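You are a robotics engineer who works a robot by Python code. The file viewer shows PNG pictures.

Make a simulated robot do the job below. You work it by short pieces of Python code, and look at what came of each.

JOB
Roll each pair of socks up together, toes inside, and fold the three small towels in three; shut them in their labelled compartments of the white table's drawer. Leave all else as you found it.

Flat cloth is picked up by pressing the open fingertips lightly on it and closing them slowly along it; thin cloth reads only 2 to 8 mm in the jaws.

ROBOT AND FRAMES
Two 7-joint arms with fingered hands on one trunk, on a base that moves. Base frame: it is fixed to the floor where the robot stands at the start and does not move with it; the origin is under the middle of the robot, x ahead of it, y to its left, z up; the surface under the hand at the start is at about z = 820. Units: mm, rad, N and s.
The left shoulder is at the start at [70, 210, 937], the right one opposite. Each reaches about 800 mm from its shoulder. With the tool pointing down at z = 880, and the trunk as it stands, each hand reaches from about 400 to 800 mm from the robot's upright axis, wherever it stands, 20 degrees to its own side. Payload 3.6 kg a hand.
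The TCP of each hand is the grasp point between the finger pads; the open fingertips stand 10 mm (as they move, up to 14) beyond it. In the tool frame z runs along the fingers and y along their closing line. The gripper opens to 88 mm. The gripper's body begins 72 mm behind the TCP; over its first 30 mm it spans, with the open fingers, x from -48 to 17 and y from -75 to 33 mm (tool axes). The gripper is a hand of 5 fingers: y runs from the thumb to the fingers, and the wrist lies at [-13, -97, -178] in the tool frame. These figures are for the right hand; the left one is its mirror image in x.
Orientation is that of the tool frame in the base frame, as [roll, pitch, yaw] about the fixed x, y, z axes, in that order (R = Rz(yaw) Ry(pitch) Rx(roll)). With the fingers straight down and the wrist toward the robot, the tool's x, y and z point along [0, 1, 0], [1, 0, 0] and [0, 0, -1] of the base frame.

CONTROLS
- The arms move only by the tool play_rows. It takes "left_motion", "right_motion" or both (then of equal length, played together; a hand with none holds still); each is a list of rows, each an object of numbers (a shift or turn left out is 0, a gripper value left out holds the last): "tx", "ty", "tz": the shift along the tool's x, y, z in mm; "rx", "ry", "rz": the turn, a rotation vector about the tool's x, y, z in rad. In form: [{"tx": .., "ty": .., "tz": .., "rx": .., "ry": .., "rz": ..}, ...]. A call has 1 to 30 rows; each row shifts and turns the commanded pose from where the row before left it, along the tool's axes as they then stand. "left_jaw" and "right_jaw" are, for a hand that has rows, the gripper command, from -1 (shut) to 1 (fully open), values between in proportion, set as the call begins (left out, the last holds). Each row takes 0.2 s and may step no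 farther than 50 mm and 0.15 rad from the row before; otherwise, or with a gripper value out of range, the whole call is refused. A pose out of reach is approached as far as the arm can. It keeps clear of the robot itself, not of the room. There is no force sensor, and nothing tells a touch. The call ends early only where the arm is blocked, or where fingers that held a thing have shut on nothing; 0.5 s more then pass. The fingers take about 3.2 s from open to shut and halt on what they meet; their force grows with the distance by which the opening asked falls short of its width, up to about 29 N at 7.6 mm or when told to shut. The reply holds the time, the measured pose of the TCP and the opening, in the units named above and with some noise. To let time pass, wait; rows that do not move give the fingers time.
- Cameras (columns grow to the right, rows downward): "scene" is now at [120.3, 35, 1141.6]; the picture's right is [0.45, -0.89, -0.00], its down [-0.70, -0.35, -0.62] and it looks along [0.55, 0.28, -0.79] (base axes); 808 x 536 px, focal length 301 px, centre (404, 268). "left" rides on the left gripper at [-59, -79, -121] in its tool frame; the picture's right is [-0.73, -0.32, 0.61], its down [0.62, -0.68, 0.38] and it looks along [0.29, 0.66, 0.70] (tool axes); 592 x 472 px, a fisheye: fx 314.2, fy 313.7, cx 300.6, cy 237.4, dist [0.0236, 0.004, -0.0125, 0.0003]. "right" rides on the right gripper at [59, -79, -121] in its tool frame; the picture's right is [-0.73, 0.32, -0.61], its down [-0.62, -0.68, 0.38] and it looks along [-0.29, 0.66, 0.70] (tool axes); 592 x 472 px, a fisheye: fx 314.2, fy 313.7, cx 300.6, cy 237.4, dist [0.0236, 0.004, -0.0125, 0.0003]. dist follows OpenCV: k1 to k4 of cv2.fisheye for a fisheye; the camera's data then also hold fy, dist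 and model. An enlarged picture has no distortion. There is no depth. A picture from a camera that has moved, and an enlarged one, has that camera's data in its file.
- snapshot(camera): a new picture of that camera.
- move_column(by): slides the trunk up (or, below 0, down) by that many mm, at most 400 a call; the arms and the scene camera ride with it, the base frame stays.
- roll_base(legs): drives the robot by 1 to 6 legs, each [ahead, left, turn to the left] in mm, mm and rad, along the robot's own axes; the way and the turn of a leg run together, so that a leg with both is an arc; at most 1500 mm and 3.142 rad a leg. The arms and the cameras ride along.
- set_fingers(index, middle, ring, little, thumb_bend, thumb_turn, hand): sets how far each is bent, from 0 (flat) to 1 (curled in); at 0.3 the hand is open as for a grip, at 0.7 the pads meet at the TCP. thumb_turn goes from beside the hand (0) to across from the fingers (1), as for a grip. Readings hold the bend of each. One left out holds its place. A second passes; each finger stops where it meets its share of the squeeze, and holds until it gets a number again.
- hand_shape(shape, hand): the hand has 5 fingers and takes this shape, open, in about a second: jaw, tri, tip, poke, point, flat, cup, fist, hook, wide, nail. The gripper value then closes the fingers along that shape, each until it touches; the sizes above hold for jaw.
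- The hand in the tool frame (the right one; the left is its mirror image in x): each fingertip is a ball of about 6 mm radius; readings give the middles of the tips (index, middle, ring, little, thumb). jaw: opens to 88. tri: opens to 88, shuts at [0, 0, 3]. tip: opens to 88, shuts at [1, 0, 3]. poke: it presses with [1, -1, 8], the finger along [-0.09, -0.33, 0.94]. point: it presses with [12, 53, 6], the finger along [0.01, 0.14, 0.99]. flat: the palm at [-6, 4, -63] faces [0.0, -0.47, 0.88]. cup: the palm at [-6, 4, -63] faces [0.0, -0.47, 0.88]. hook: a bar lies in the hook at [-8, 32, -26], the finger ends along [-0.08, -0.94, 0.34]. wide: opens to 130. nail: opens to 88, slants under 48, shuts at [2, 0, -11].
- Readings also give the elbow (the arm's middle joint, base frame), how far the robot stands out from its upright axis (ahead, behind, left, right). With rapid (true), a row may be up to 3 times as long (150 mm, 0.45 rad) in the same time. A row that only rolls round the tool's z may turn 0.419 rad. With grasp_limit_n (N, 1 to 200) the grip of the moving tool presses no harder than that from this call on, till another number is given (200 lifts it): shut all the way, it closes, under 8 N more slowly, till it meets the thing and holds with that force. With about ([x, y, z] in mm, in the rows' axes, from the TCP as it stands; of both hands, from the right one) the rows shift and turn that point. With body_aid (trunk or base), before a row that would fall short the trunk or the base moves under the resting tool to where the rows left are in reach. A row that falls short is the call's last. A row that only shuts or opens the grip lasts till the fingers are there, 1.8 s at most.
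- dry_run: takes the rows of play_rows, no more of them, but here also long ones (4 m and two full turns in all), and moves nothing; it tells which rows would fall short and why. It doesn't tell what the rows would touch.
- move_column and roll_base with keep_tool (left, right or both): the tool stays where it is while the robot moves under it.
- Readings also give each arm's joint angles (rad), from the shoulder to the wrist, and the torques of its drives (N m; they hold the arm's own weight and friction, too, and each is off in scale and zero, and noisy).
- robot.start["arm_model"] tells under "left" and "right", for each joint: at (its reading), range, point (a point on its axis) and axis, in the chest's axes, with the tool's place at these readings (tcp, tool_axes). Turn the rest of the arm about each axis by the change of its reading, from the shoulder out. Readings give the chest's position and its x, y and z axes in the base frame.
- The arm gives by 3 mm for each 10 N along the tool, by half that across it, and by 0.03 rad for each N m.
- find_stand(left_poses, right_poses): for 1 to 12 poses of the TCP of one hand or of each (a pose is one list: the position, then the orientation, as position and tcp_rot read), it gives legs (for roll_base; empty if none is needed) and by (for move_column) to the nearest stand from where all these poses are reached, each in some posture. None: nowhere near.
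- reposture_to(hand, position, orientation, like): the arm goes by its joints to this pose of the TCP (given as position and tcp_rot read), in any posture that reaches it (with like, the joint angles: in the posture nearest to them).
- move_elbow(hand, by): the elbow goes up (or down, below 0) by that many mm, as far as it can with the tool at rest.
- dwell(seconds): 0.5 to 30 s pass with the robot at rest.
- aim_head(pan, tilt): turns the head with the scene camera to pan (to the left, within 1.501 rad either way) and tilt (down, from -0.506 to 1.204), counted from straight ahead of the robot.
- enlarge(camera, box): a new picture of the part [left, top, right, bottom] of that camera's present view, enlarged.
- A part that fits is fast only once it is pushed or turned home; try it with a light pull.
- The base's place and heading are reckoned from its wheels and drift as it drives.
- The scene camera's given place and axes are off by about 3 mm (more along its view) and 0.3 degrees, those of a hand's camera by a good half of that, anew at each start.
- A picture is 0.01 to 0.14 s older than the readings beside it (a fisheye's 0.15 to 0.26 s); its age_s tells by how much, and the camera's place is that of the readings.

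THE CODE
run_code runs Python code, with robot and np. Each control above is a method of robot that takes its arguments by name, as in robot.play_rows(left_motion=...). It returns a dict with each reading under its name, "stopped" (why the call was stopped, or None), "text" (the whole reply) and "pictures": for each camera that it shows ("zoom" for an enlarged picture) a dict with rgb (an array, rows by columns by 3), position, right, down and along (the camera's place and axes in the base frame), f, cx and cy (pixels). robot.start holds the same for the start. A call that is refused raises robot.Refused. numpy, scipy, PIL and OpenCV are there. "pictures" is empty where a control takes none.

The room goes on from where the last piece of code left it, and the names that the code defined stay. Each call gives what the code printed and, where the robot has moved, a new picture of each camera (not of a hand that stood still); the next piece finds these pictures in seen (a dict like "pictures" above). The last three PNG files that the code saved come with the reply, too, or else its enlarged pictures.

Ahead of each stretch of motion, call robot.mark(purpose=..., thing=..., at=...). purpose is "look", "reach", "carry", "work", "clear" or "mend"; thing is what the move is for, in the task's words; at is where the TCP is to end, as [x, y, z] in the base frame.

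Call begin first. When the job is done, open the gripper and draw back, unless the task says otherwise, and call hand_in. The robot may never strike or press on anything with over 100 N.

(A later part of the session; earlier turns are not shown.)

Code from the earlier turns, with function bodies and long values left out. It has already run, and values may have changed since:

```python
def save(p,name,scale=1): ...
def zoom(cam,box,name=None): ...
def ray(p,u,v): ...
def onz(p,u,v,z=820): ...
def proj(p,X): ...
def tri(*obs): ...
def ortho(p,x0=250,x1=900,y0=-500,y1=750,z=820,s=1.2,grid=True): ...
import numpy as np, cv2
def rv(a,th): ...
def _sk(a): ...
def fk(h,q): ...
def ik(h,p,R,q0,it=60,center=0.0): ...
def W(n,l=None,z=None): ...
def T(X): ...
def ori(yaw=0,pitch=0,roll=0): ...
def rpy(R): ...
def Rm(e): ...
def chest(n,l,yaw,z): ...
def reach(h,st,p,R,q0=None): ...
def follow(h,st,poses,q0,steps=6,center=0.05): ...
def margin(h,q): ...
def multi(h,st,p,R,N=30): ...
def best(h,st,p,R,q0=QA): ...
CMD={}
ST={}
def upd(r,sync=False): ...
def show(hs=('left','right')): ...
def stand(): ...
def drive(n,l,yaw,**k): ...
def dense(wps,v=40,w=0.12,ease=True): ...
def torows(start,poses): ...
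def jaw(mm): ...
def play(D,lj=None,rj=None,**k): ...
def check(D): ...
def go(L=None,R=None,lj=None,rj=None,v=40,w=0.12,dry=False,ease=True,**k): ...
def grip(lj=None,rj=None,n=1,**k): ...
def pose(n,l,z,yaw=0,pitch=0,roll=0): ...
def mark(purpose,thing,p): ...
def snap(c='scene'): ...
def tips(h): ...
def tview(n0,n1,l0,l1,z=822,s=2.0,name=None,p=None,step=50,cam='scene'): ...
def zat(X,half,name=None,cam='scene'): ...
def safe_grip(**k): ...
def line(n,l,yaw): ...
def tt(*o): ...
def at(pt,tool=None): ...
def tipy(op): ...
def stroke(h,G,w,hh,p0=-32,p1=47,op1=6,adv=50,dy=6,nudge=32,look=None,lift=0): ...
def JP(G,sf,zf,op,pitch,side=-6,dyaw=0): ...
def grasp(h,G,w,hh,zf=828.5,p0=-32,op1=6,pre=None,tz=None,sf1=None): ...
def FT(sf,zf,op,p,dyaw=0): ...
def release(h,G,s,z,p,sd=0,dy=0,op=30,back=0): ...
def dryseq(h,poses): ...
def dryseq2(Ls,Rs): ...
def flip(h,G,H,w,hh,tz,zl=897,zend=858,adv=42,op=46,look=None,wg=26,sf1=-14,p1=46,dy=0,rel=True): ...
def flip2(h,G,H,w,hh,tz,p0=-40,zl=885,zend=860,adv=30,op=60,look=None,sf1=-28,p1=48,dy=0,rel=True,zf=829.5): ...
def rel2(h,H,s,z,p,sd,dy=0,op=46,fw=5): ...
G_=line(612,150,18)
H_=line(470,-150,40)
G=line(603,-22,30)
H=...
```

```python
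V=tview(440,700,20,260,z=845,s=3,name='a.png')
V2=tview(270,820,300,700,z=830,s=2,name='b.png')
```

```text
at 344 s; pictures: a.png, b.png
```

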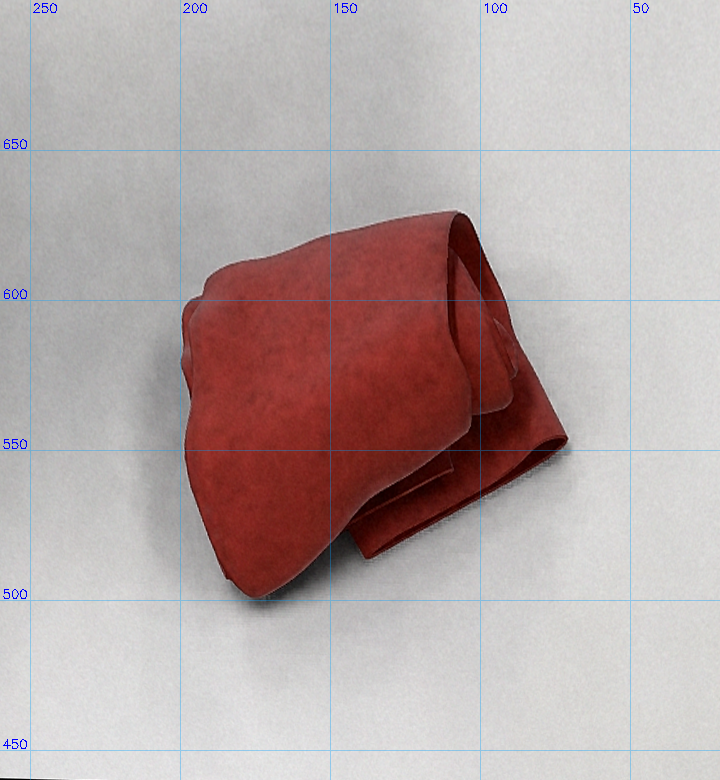

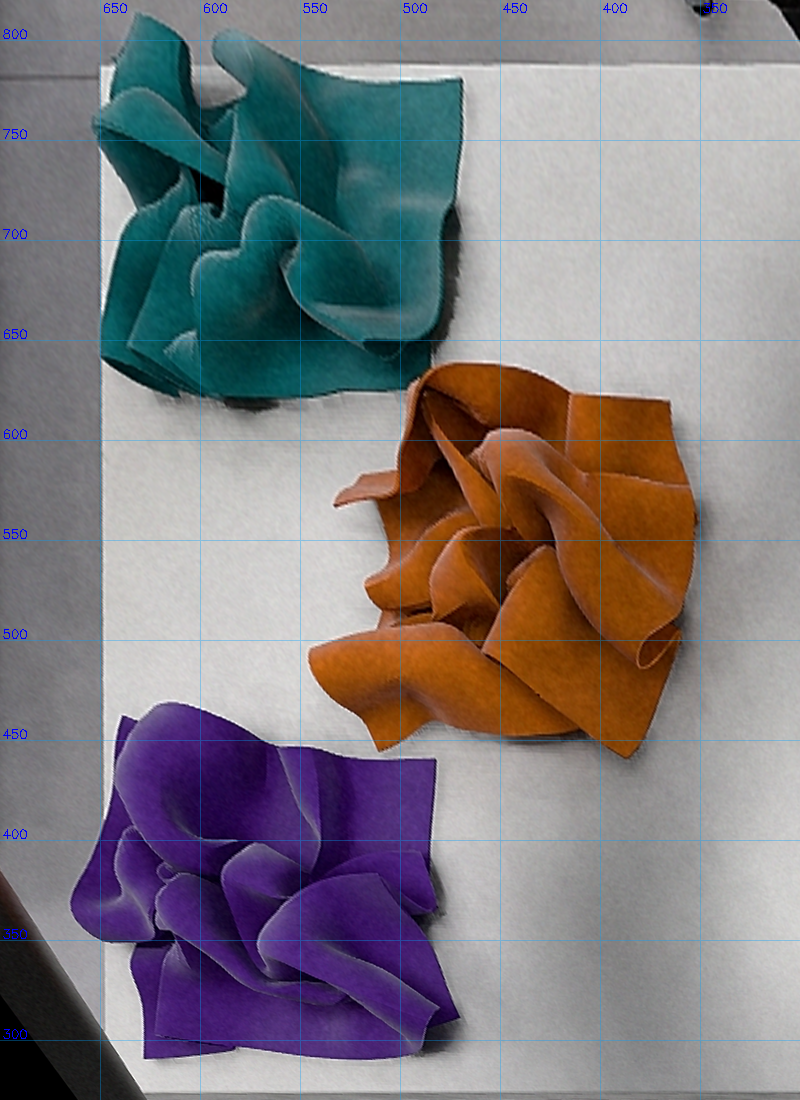

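```python
G=line(617,150,18)
LP=pose(560,400,985,-60,0)
for (hn,hl,yw) in ((520,-145,20),(530,-145,10),(540,-145,30)):
    H=line(hn,hl,yw)
    t=dryseq2([LP],[pose(620,0,930,20,0),G(-20,880,-15,6),G(-31,837,-42,6),G(-31,890,-20,6),H(-80,922,20,6),H(-55,898,34,6),H(-20,884,42,6),H(-8,872,44,6),H(-32,857,45,6),H(-42,884,38,6)]); print(yw,t)
    if t.startswith('every'): break
mark('carry','red socks, roll',H(-32,857))
go(L=[pose(600,300,975,-65,5),LP],R=[pose(630,-40,925,25,5),pose(612,110,915,18,-12)],rj=62,v=40)
grasp('right',G,46,42,zf=829,tz=851,p0=-42,op1=0,sf1=-28)
zoom('right',[120,150,420,450],'a.png')
go(R=[G(-33,885,-24,6),pose(540,10,930,20,0),H(-80,922,20,6),H(-60,905,34,6)],v=[14,32,32,14],w=0.13)
show(['right']); zat((470,-165,870),90,'b.png'); zoom('right',[120,150,420,450],'c.png')
```

```text
20 right hand would fall short: row 5, 6, 7, 8, 9, 10 (row 5: joint 4 at its end (1 is at the shoulder); short by 110.0 mm and 0.209 rad; another posture of the arm reaches the last pose; with body_aid the robot looks for a place fro
10 right hand would fall short: row 5, 6, 7, 8, 9, 10 (row 5: joint 4 at its end (1 is at the shoulder); short by 101.0 mm and 0.227 rad; the last pose is in reach with the trunk moved by 50.0 mm; with body_aid the robot looks for a 
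30 right hand would fall short: row 5 (row 5: joint 4 at its end (1 is at the shoulder); short by 61.0 mm and 0.122 rad; another posture of the arm reaches the last pose; with body_aid the robot looks for a place from which the rows 
right hand would fall short: row 13, 14, 15 (row 13: joint 4 at its end (1 is at the shoulder); short by 19.0 mm and 0.035 rad; another posture of the arm reaches the last pose; with body_aid the robot looks for a place from which the rows are in reach)
right fingertips at the last pose, as now bent (base frame): [[424.0, -284.0, 902.0], [429.0, -298.0, 902.0], [431.0, -312.0, 904.0], [452.0, -318.0, 930.0], [407.0, -294.0, 889.0]]
Traceback (most recent call last):
  File "code85", line 11, in <module>
    go(R=[G(-33,885,-24,6),pose(540,10,930,20,0),H(-80,922,20,6),H(-60,905,34,6)],v=[14,32,32,14],w=0.13)
    ~~^^^^^^^^^^^^^^^^^^^^^^^^^^^^^^^^^^^^^^^^^^^^^^^^^^^^^^^^^^^^^^^^^^^^^^^^^^^^^^^^^^^^^^^^^^^^^^^^^^^
RuntimeError: unreachable
at 352 s; pictures: scene, right, left, a.png
```

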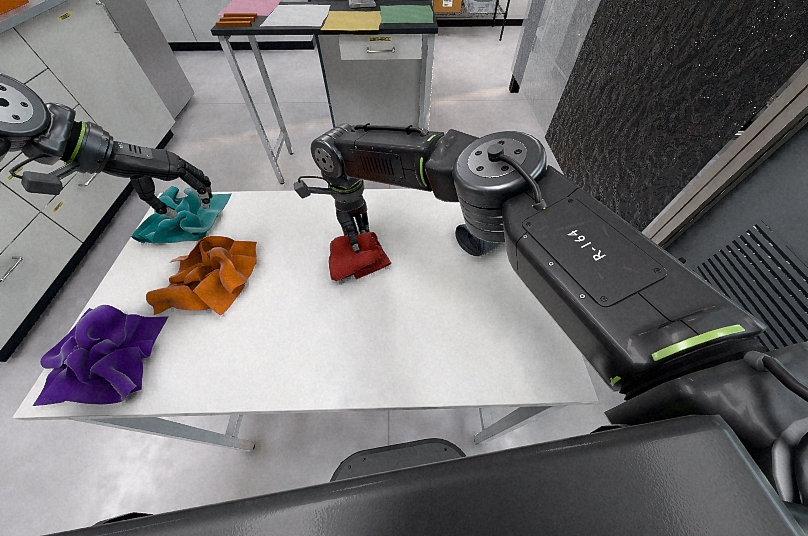

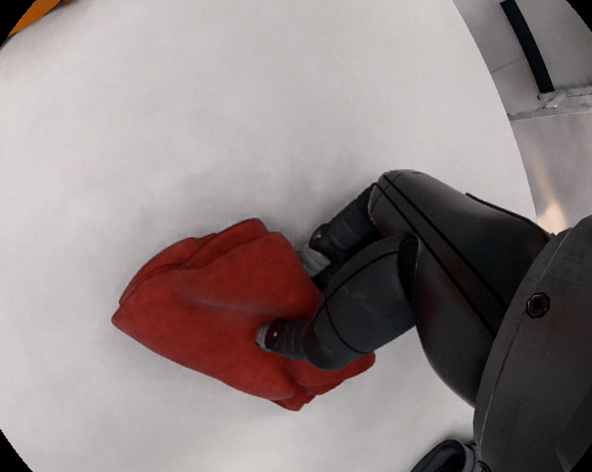

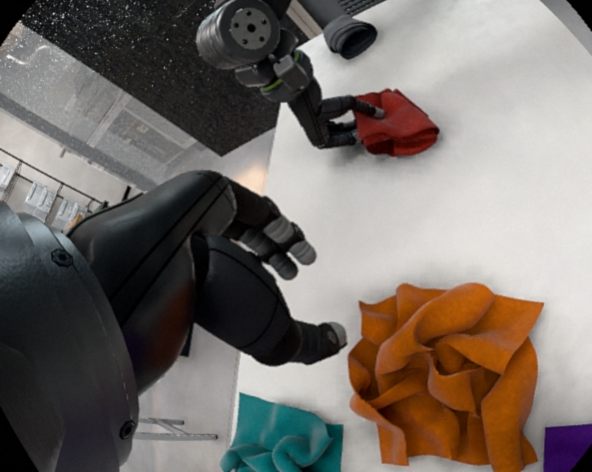

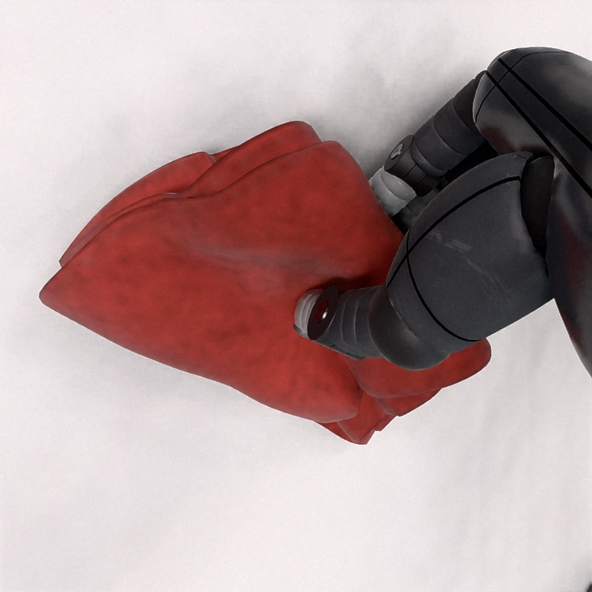

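```python
def parkseq(H,p1): return [G(-33,885,-24,6),pose(560,20,930,25,0),H(-76,922,15,6),H(-58,903,p1-12,6),H(-46,894,p1-6,6),H(-22,883,p1-2,6),H(-8,872,p1,6),H(-16,862,p1,6),H(-32,857,p1,6),H(-42,884,p1-8,6)]
for (hn,hl,yw,p1) in ((520,-120,45,45),(520,-110,55,45),(510,-110,65,45),(530,-90,40,45),(500,-100,75,45),(530,-120,35,35),(520,-130,50,35)):
    print(hn,hl,yw,p1,dryseq('right',parkseq(line(hn,hl,yw),p1))[:130])
```

```text
520 -120 45 45 every row is in reach
520 -110 55 45 right hand would fall short: row 5, 6, 7, 8, 9, 10 (row 5: joint 3, 5 at its end (1 is at the shoulder); short by 10.0 mm and 0.05
510 -110 65 45 right hand would fall short: row 5, 6, 7, 8, 9, 10 (row 5: joint 3, 5 at its end (1 is at the shoulder); short by 11.0 mm and 0.07
530 -90 40 45 every row is in reach
500 -100 75 45 right hand would fall short: row 5, 6, 7, 8, 9, 10 (row 5: joint 3, 5 at its end (1 is at the shoulder); short by 16.0 mm and 0.10
530 -120 35 35 every row is in reach
520 -130 50 35 right hand would fall short: row 6, 7, 8, 9 (row 6: joint 3, 5 at its end (1 is at the shoulder); short by 9.0 mm and 0.017 rad; a
at 352 s; pictures: scene
```

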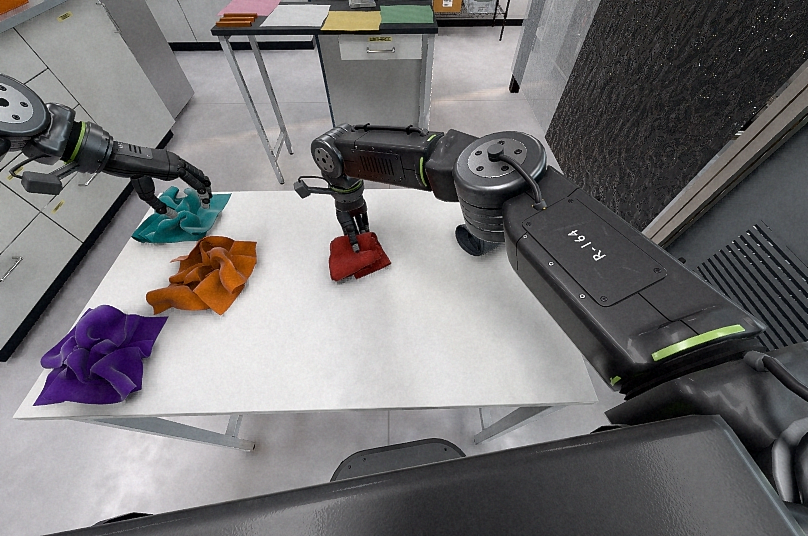

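```python
H=line(518,-122,40); p1=45
sq=parkseq(H,p1); print(dryseq('right',sq))
mark('carry','red socks, roll',H(-32,857))
go(R=sq[:4],v=[14,32,32,14],w=0.13)
zat((470,-155,870),90,'a.png','left')
go(R=sq[4:9],v=[9,10,8,7,7],w=0.13)
show(['right'])
rel2('right',H,-32,857,p1,6,0,op=58)
zat((500,-140,845),80,'b.png','left')
V=tview(400,700,-270,-40,z=846,s=2.5,name='c.png',cam='right')
```

```text
right hand would fall short: row 5 (row 5: joint 3 at its end (1 is at the shoulder); short by 11.0 mm and 0.07 rad; another posture of the arm reaches the last pose; with body_aid the robot looks for a place from which the rows are in reach)
right T [ 488.2 -138.6  856.5] err [-1.4 -0.6 -0.5] rot 0.003 open 0.0 q [ 1.01  1.52 -1.91  2.21 -1.6  -0.61  2.65] elb [ 217. -453. 1106.]
at 366 s; pictures: scene, right, a.png, b.png, c.png
```

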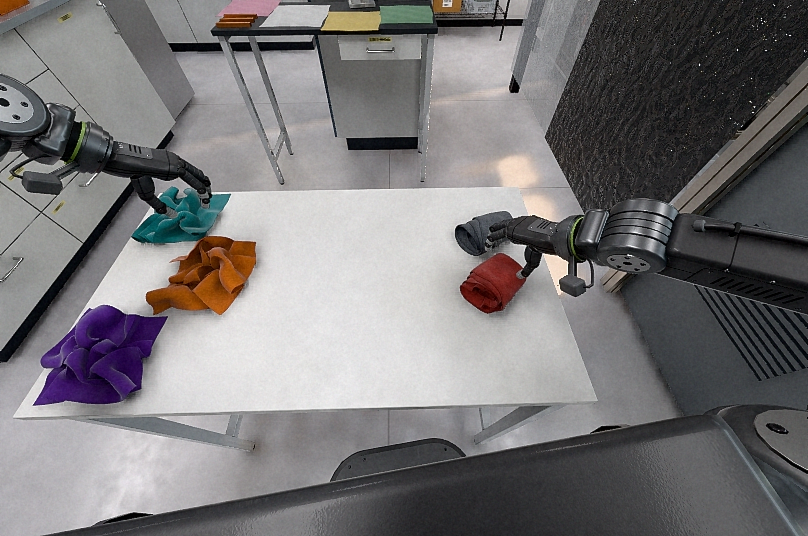

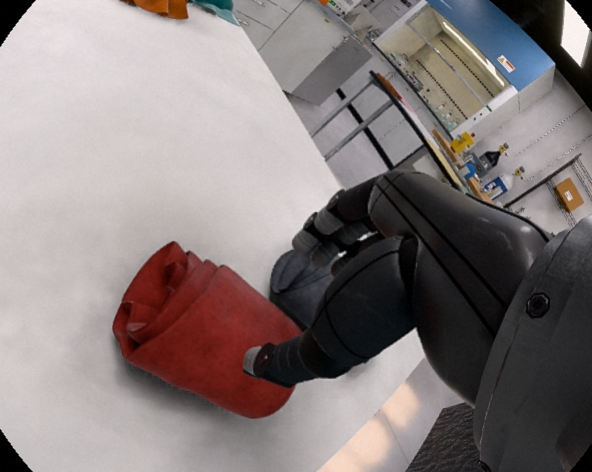

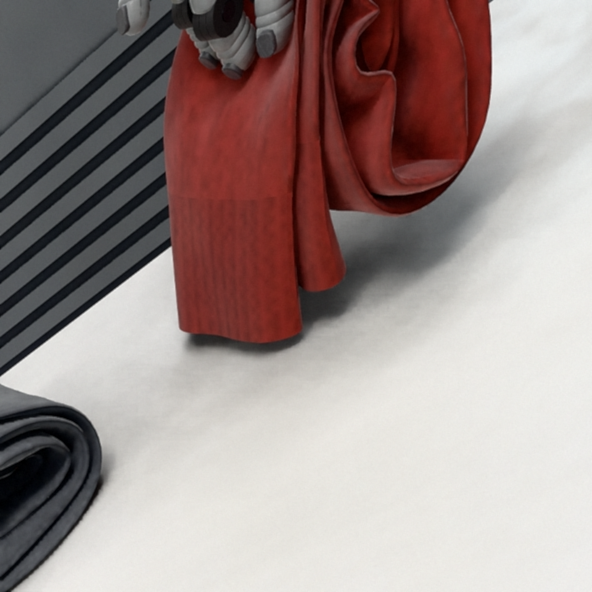

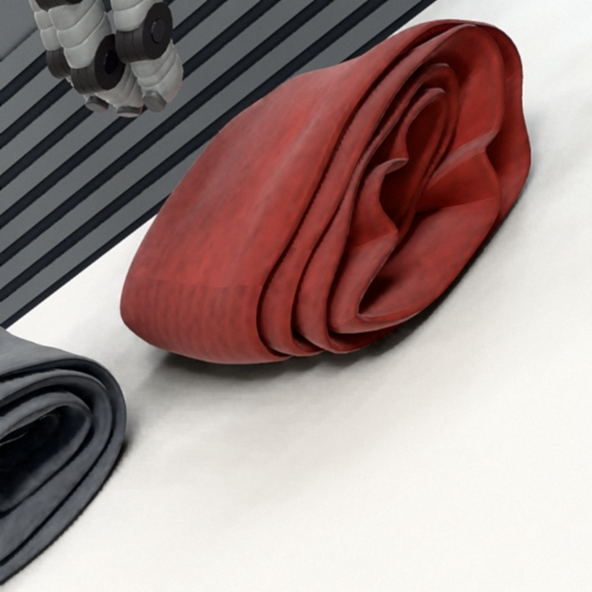

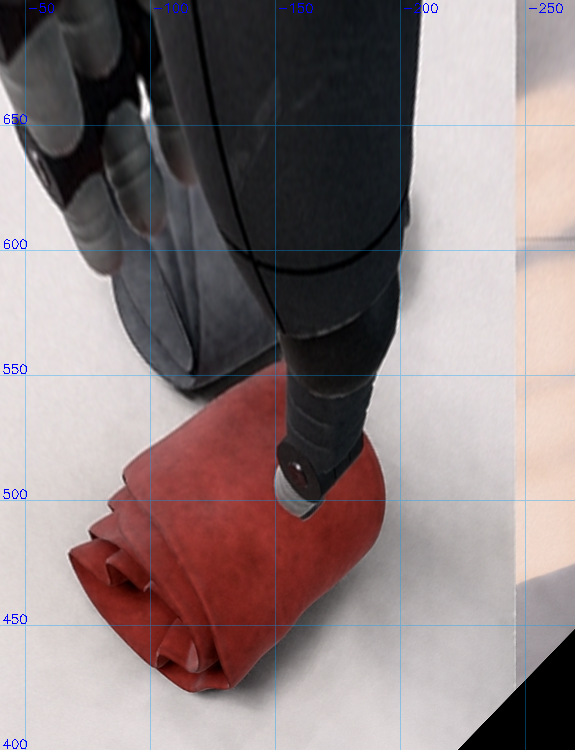

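```python
mark('reach','orange towel',pose(441,386,900))
go(R=[pose(500,-110,950,42,5),pose(520,-60,980,40,0)],L=[pose(550,375,995,-55,0),pose(540,340,1000,-45,0)],lj=30,rj=30,v=35)
drive(30,320,0)
upd(robot.aim_head(pan=0.15,tilt=1.0),True)
print(stand()); show()
V2=tview(260,830,300,700,z=824,s=2,name='b.png')
```

```text
(np.float64(30.753466160009943), np.float64(323.7085638643888), np.float64(0.18334649444186232), 1136.9)
left T [ 546.2  555.1 1000.1] err [0. 0. 0.] rot 0.000 open 29.8 q [ 1.76  1.13 -1.68  1.82  1.82 -0.98 -0.28] elb [ 251.  800. 1164.]
right T [476.7 161.4 980. ] err [0. 0. 0.] rot 0.000 open 31.3 q [ 1.18  1.09 -1.05  2.28  1.21 -1.26  0.57] elb [ 254. -147. 1089.]
at 371 s; pictures: scene, right, left, b.png
```

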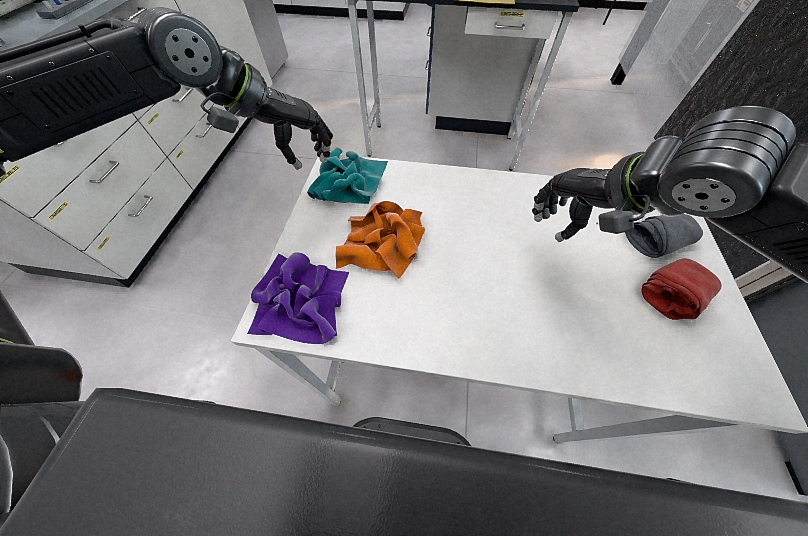

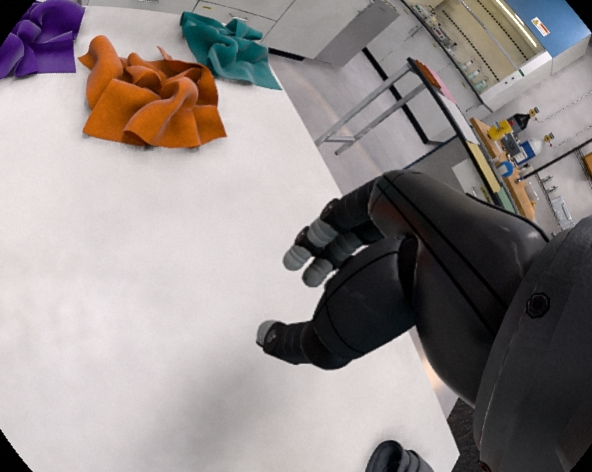

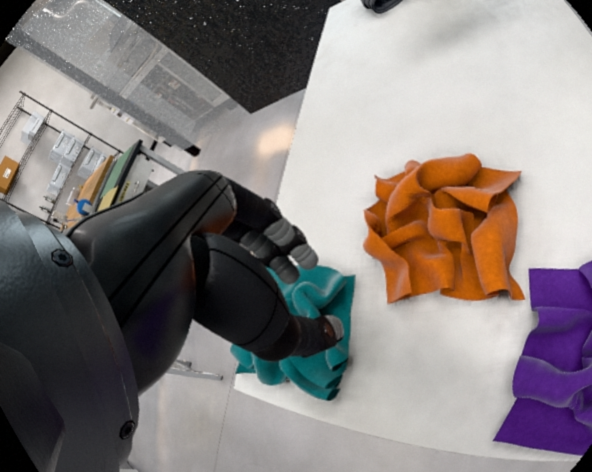

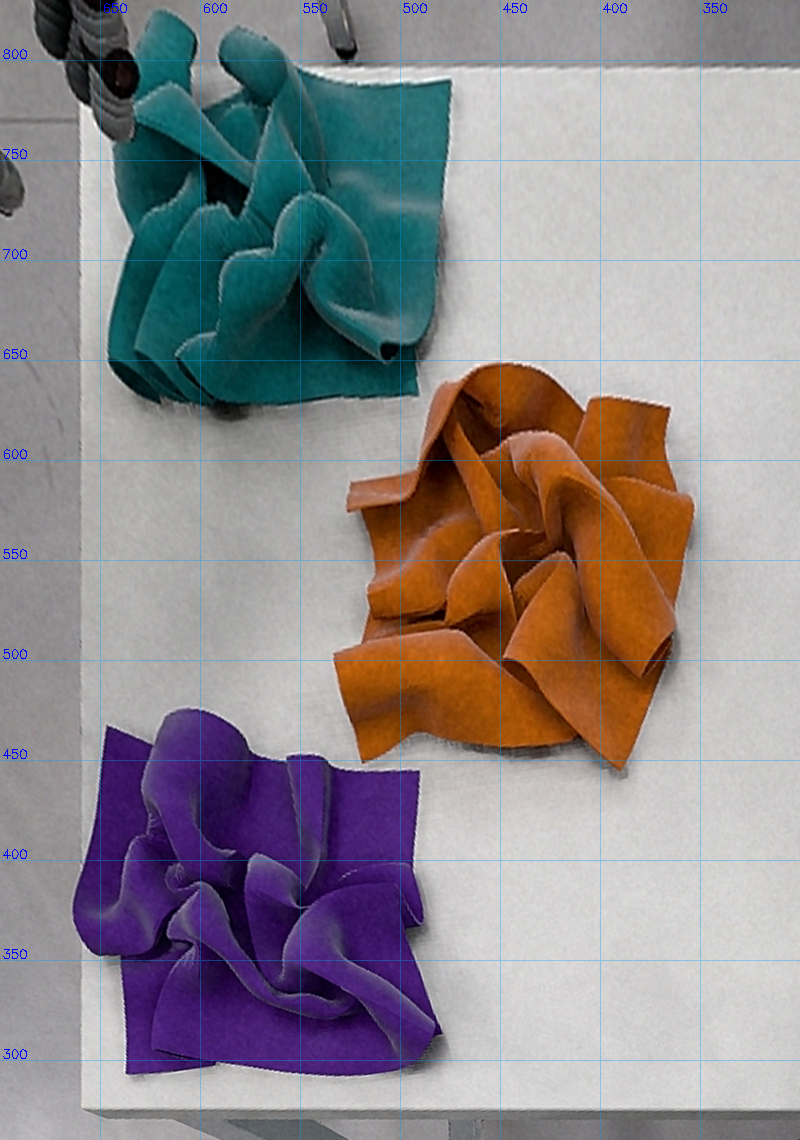

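```python
sc,lc,rc=snap('scene'),snap('left'),snap('right')
def sp(n,l,z=824,V=None): V=V or V2; return (V['p'],*proj(V['p'],W(n,l,z)))
print('NR',tt(sp(446,388),(lc,521,171),(rc,82,131)))
print('NL',tt(sp(449,519),(lc,525,299),(rc,78,57)))
print('FR',tt(sp(627,366),(rc,227,136),(lc,375,176)))
zat((490,450,835),100,'a.png','left'); zat((500,440,835),110,'b.png','right'); zat((490,450,835),75,'c.png')
```

```text
NR (array([440.5, 389. , 830.5]), [2.3, 1.7, 2.8])
NL (array([447.6, 518.4, 825.5]), [0.4, 1.0, 1.4])
FR (array([614.1, 366.2, 833.7]), [3.0, 2.0, 1.1])
at 371 s; pictures: a.png, b.png, c.png
```

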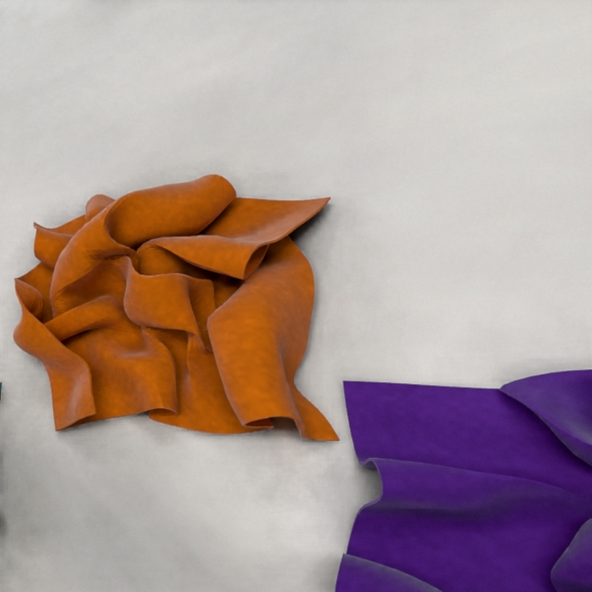

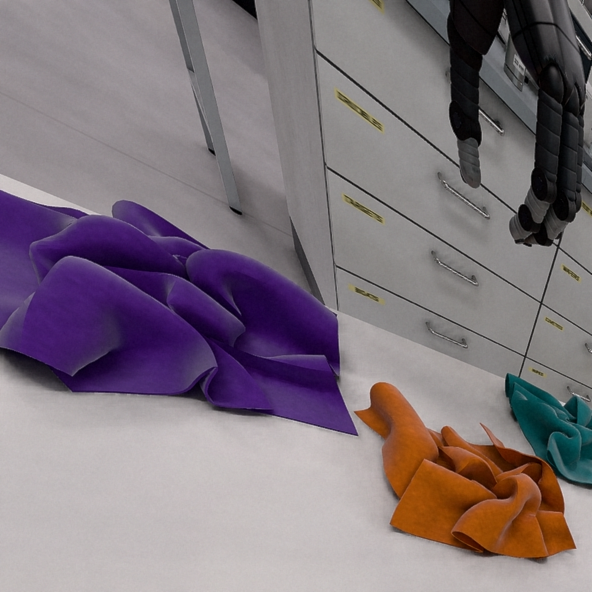

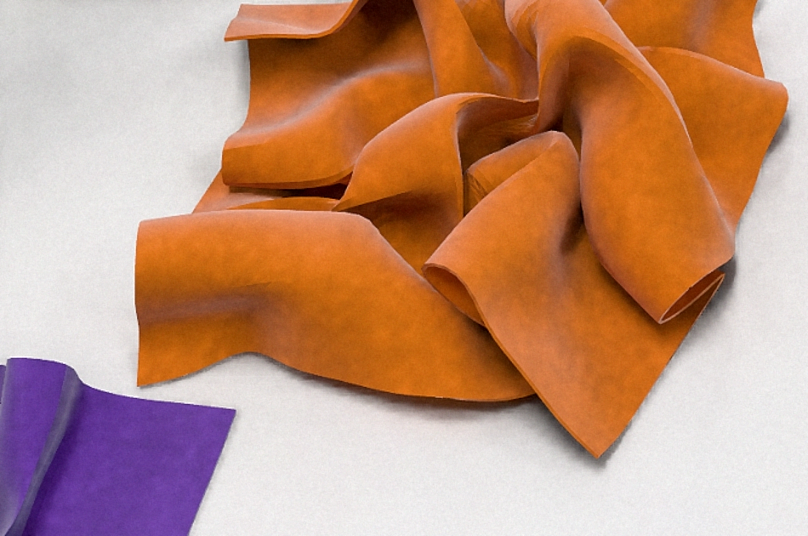

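```python
def cpose(tip,yaw,d,z,pitch=1.5,side=0,roll=0):
    return line(tip[0],tip[1],yaw)(d,z,pitch,side,0,roll)
cR=(443,388); cL=(448,519)
mark('reach','orange towel, near corners',cpose(cR,20,25,830))
go(L=[cpose(cL,-30,25,930,side=10),cpose(cL,-27,25,862)],R=[cpose(cR,28,25,930,side=-50),cpose(cR,20,25,862)],lj=24,rj=24,v=[38,22])
show()
tview(400,560,440,580,z=824,s=4,name='a.png',cam='left',step=20); tview(400,560,320,460,z=826,s=4,name='b.png',cam='right',step=20)
```

```text
left T [470.5 508.4 861.8] err [ 0.3  0.7 -0.2] rot 0.006 open 26.7 q [ 1.5   1.18 -1.87  2.28  0.75 -0.83  0.95] elb [ 240.  807. 1119.]
right T [466.2 397.3 862. ] err [-0.3  0.8  0. ] rot 0.006 open 21.8 q [ 1.61  0.21 -1.93  1.99  0.73 -1.24  1.69] elb [ 404.   76. 1138.]
at 374 s; pictures: scene, right, left, a.png, b.png
```

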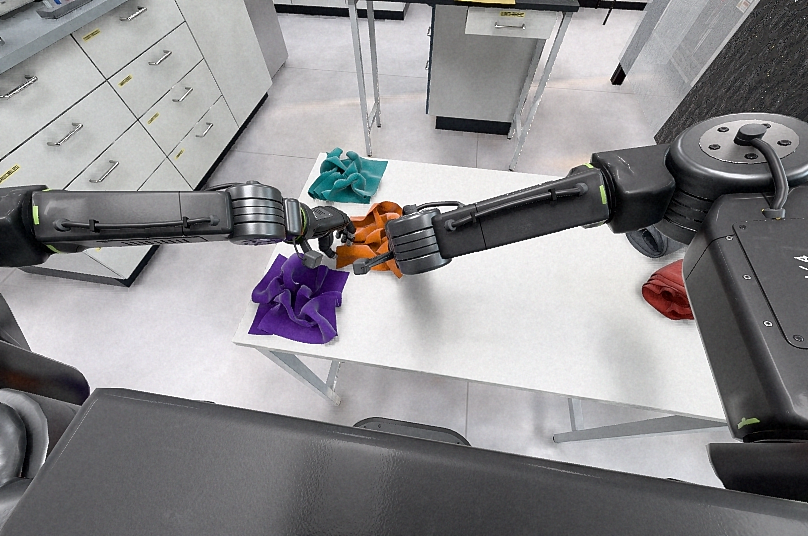

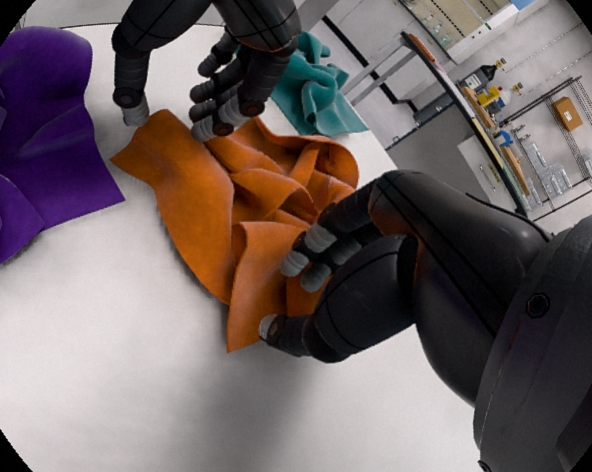

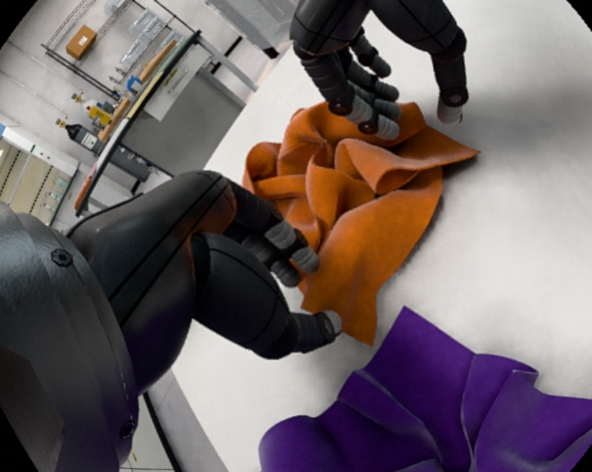

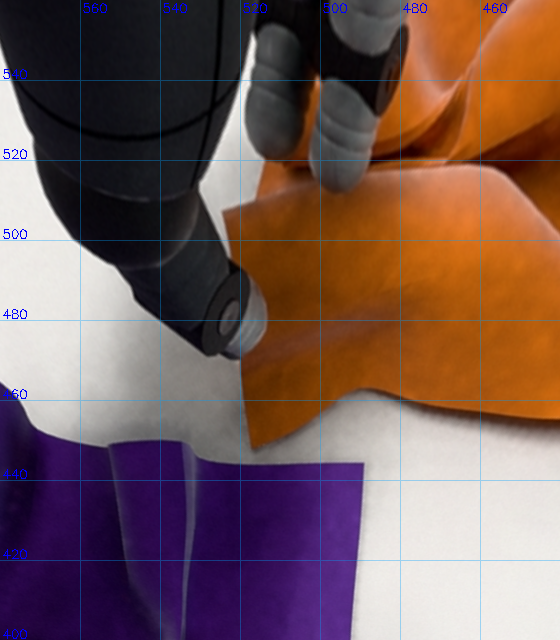

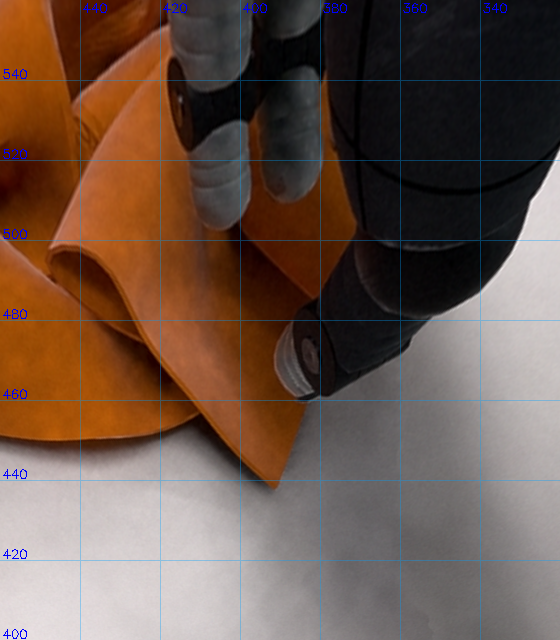

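```python
lc,rc=snap('left'),snap('right')
print('NR',tt((lc,480,152),(rc,227,352))); print('NL',tt((lc,374,346),(rc,110,160))); print('purple FR',tt((lc,405,306),(rc,125,201)))
print('NR loop',tt((lc,375,185),(rc,234,224)),'cross',tt((lc,442,166),(rc,229,305)))
zoom('left',[350,90,510,220],'a.png'); zoom('right',[170,220,320,370],'b.png')
```

```text
NR (array([437.7, 392.9, 832.3]), [2.3, 2.3])
NL (array([442.8, 515.5, 829.8]), [1.4, 1.4])
purple FR (array([439.8, 489.3, 827.8]), [1.8, 1.8])
NR loop (array([469.5, 443.5, 860.6]), [3.3, 3.3]) cross (array([452.5, 411.7, 838.7]), [2.7, 2.7])
at 374 s; pictures: a.png, b.png
```

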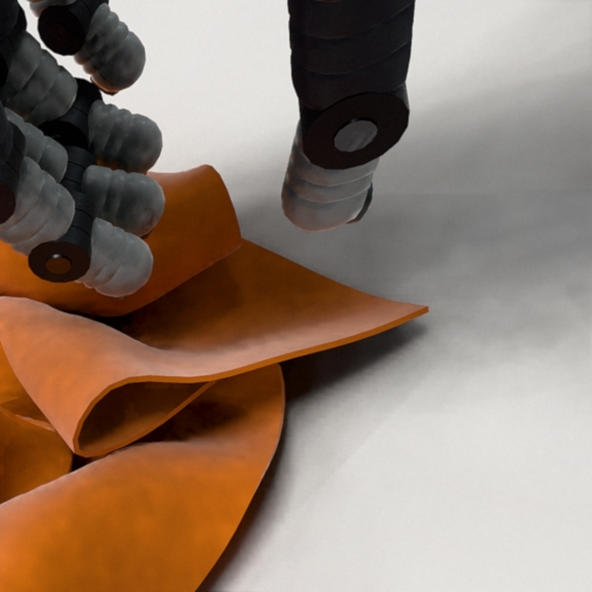

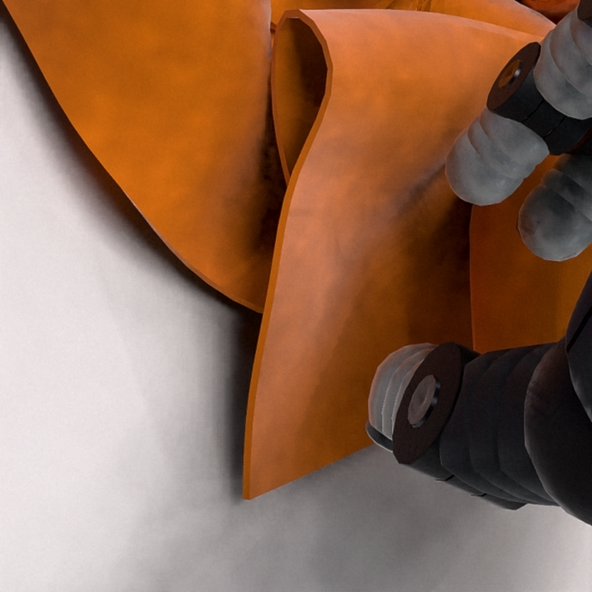

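```python
cR=(441,391); cL=(449,517)
pL=cpose(cL,-27,24,830,1.5); pR=cpose(cR,12,21,832.3,6,side=0)
mark('work','orange towel, near corners',pR)
go(L=pL,R=pR,v=12); show()
safe_grip(lj=0,rj=0,n=6); show()
mark('carry','orange towel',pose(480,300,960))
go(L=[cpose(cL,-30,24,880,5)],R=[cpose(cR,20,18,880,6,side=-12)],v=16)
zoom('left',[200,150,450,400],'a.png'); zoom('right',[150,150,400,400],'b.png')
```

```text
left T [470.8 506.2 831. ] err [0.4 0.1 1. ] rot 0.008 open 16.8 q [ 1.42  1.14 -1.88  2.23  0.64 -0.79  1.  ] elb [ 246.  802. 1105.]
right T [461.5 395.5 832.6] err [-0.1  0.2  0.3] rot 0.004 open 23.1 q [ 1.55  0.14 -2.01  1.98  0.6  -1.35  1.92] elb [ 405.   96. 1118.]
STOPPED: stopped in row 1 (left hand): the held thing left the tool; the commanded pose is now the measured one
STOPPED: stopped in row 1 (left hand): the held thing left the tool; the commanded pose is now the measured one
t: 377.6
left_position: [585.7, 367.3, 833.3]
left_tcp_rot: [3.108, 0.0, 0.841]
left_opening: 0.0
left_shape: jaw
left_bend: [0.68, 0.71, 0.72, 0.72, 0.32, 1.0]
left_fingertips: [[-7.2, 4.2, 3.6], [9.5, 1.4, 3.7], [22.1, -1.7, 0.1], [36.4, -0.4, -10.2], [0.1, -1.3, 2.9]]
left_joint angles: [1.424, 1.141, -1.883, 2.234, 0.648, -0.796, 1.0]
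left_joint torques: [7.96, 0.28, 3.37, 0.48, 0.13, 0.07, -0
left T [471.5 505.6 833.3] err [0. 0. 0.] rot 0.000 open 0.0 q [ 1.42  1.14 -1.88  2.23  0.65 -0.8   1.  ] elb [ 246.  802. 1106.]
right T [461.4 395.5 832.2] err [0. 0. 0.] rot 0.000 open 0.0 q [ 1.55  0.14 -2.01  1.98  0.6  -1.35  1.92] elb [ 405.   96. 1118.]
at 380 s; pictures: scene, right, left, a.png, b.png
```

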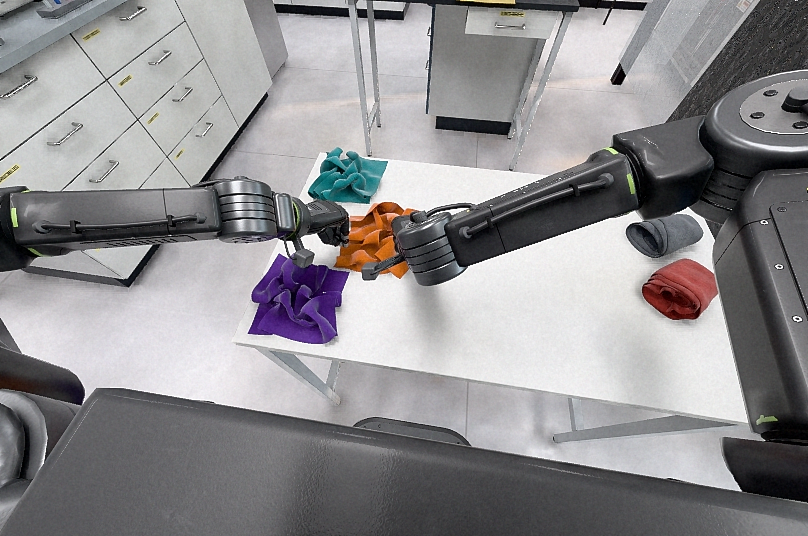

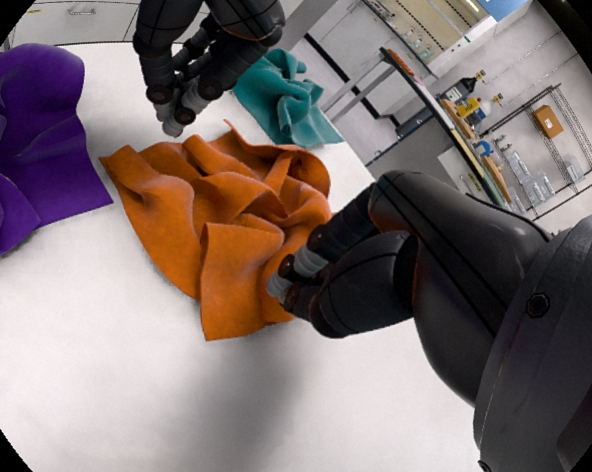

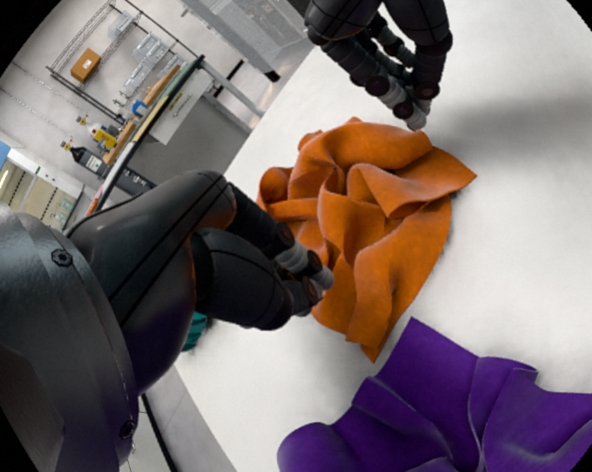

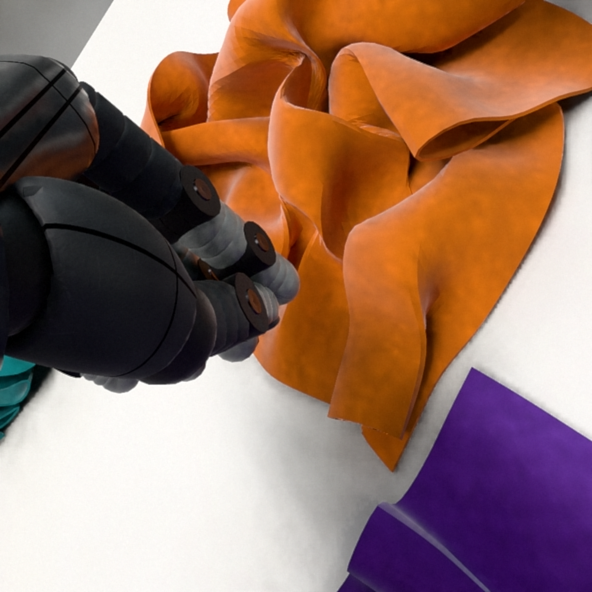

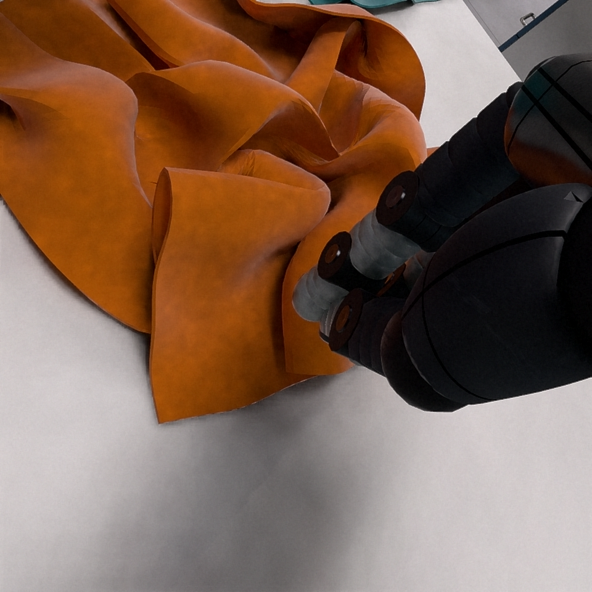

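```python
rc=snap('right'); cR=T(onz(rc,206,340,826))[:2]; print(cR)
mark('mend','orange towel, near right corner',cpose(cR,20,-12,830))
op=30
pth=lambda d,z,p: at(line(cR[0],cR[1],18)(d,z,p),np.array([0,-tipy(op),3.]))
go(L=[pose(475,530,920,-35,3),pose(480,545,935,-40,3)],R=[pth(12,862,14),pth(11,845,14)],lj=30,rj=op,v=[12,6])
print(ST['right_opening'])
go(R=pth(11,827.3,14),v=10); show(['right']); print(tips('right'))
go(R=[pth(-30,827.3,14)],v=10); show(['right'])
zoom('right',[120,180,370,430],'b.png'); zat((430,390,825),70,'a.png','left')
```

```text
[439.05 391.56]
31.5
right T [468.5 401.1 835.7] err [0.3 0.1 0.4] rot 0.004 open 31.5 q [ 1.58  0.14 -2.1   2.02  0.4  -1.32  1.99] elb [ 405.   96. 1126.]
[[486.98 412.33 838.08]
 [491.35 399.24 838.7 ]
 [494.94 385.15 841.01]
 [498.49 373.03 850.99]
 [449.45 395.13 829.28]]
right T [428.8 387.9 835.6] err [-0.4 -0.5  0.3] rot 0.005 open 31.7 q [ 1.63  0.11 -2.17  2.16  0.39 -1.41  2.12] elb [ 406.  105. 1137.]
at 385 s; pictures: scene, right, left, b.png, a.png
```

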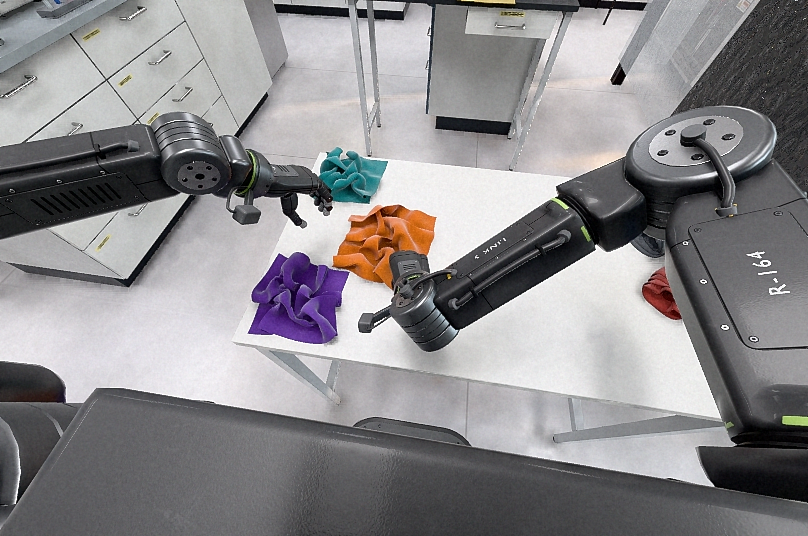

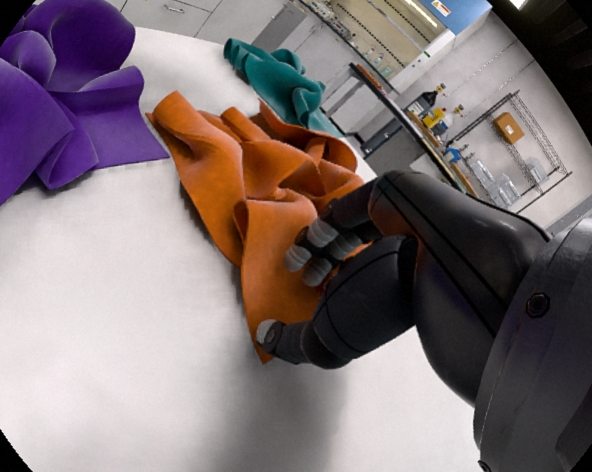

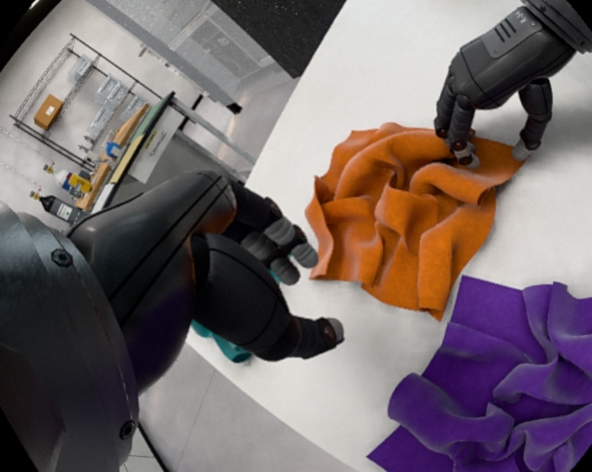

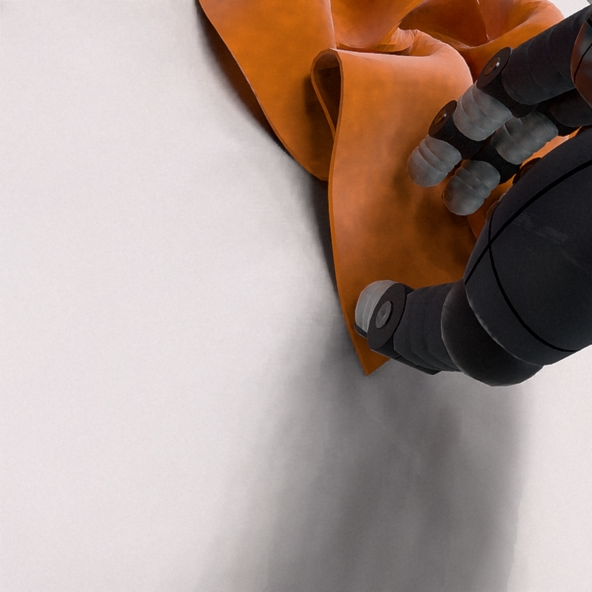

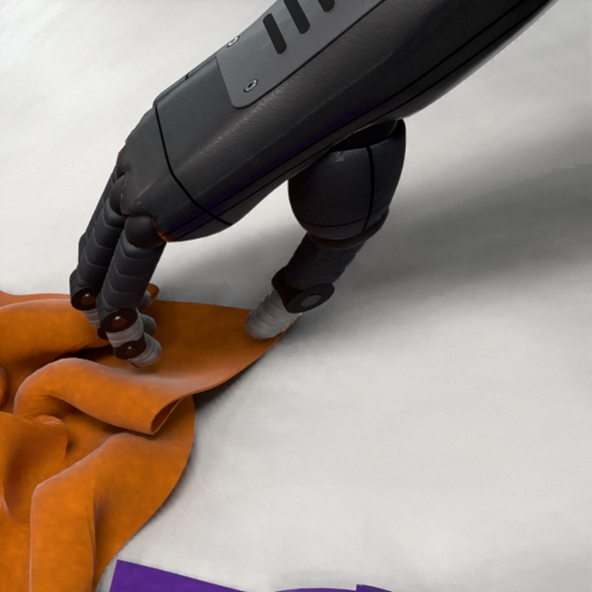

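```python
pt2=lambda d,z,p,o: at(line(cR[0],cR[1],18)(d,z,p),np.array([0,-tipy(o),3.]))
D={'right':[pt2(-30,827,6,27),pt2(-30,826.6,0,22),pt2(-29,826.4,0,16),pt2(-28,826.4,0,11),pt2(-27,826.4,0,5),pt2(-26,826.4,0,0),pt2(-26,826.4,0,0)]}
try: play(D,rj=0)
except RuntimeError: pass
show(['right']); print(ST['right_fingertips'])
p=T(CMD['right'][0])
go(R=pose(p[0]+2,p[1]-15,880,25,3),v=16)
zoom('right',[120,180,370,430],'b.png'); zat((430,390,860),80,'a.png','left')
```

```text
right T [419.4 385.6 831.2] err [-0.6  0.2  1.8] rot 0.004 open 0.0 q [ 1.67  0.14 -2.09  2.1   0.7  -1.24  1.96] elb [ 405.   97. 1151.]
[[5.7, 1.1, 4.1], [-9.9, -0.5, 3.5], [-23.0, -1.3, 0.4], [-36.0, -0.2, -9.7], [-1.0, -2.0, 2.8]]
at 389 s; pictures: scene, right, b.png, a.png
```

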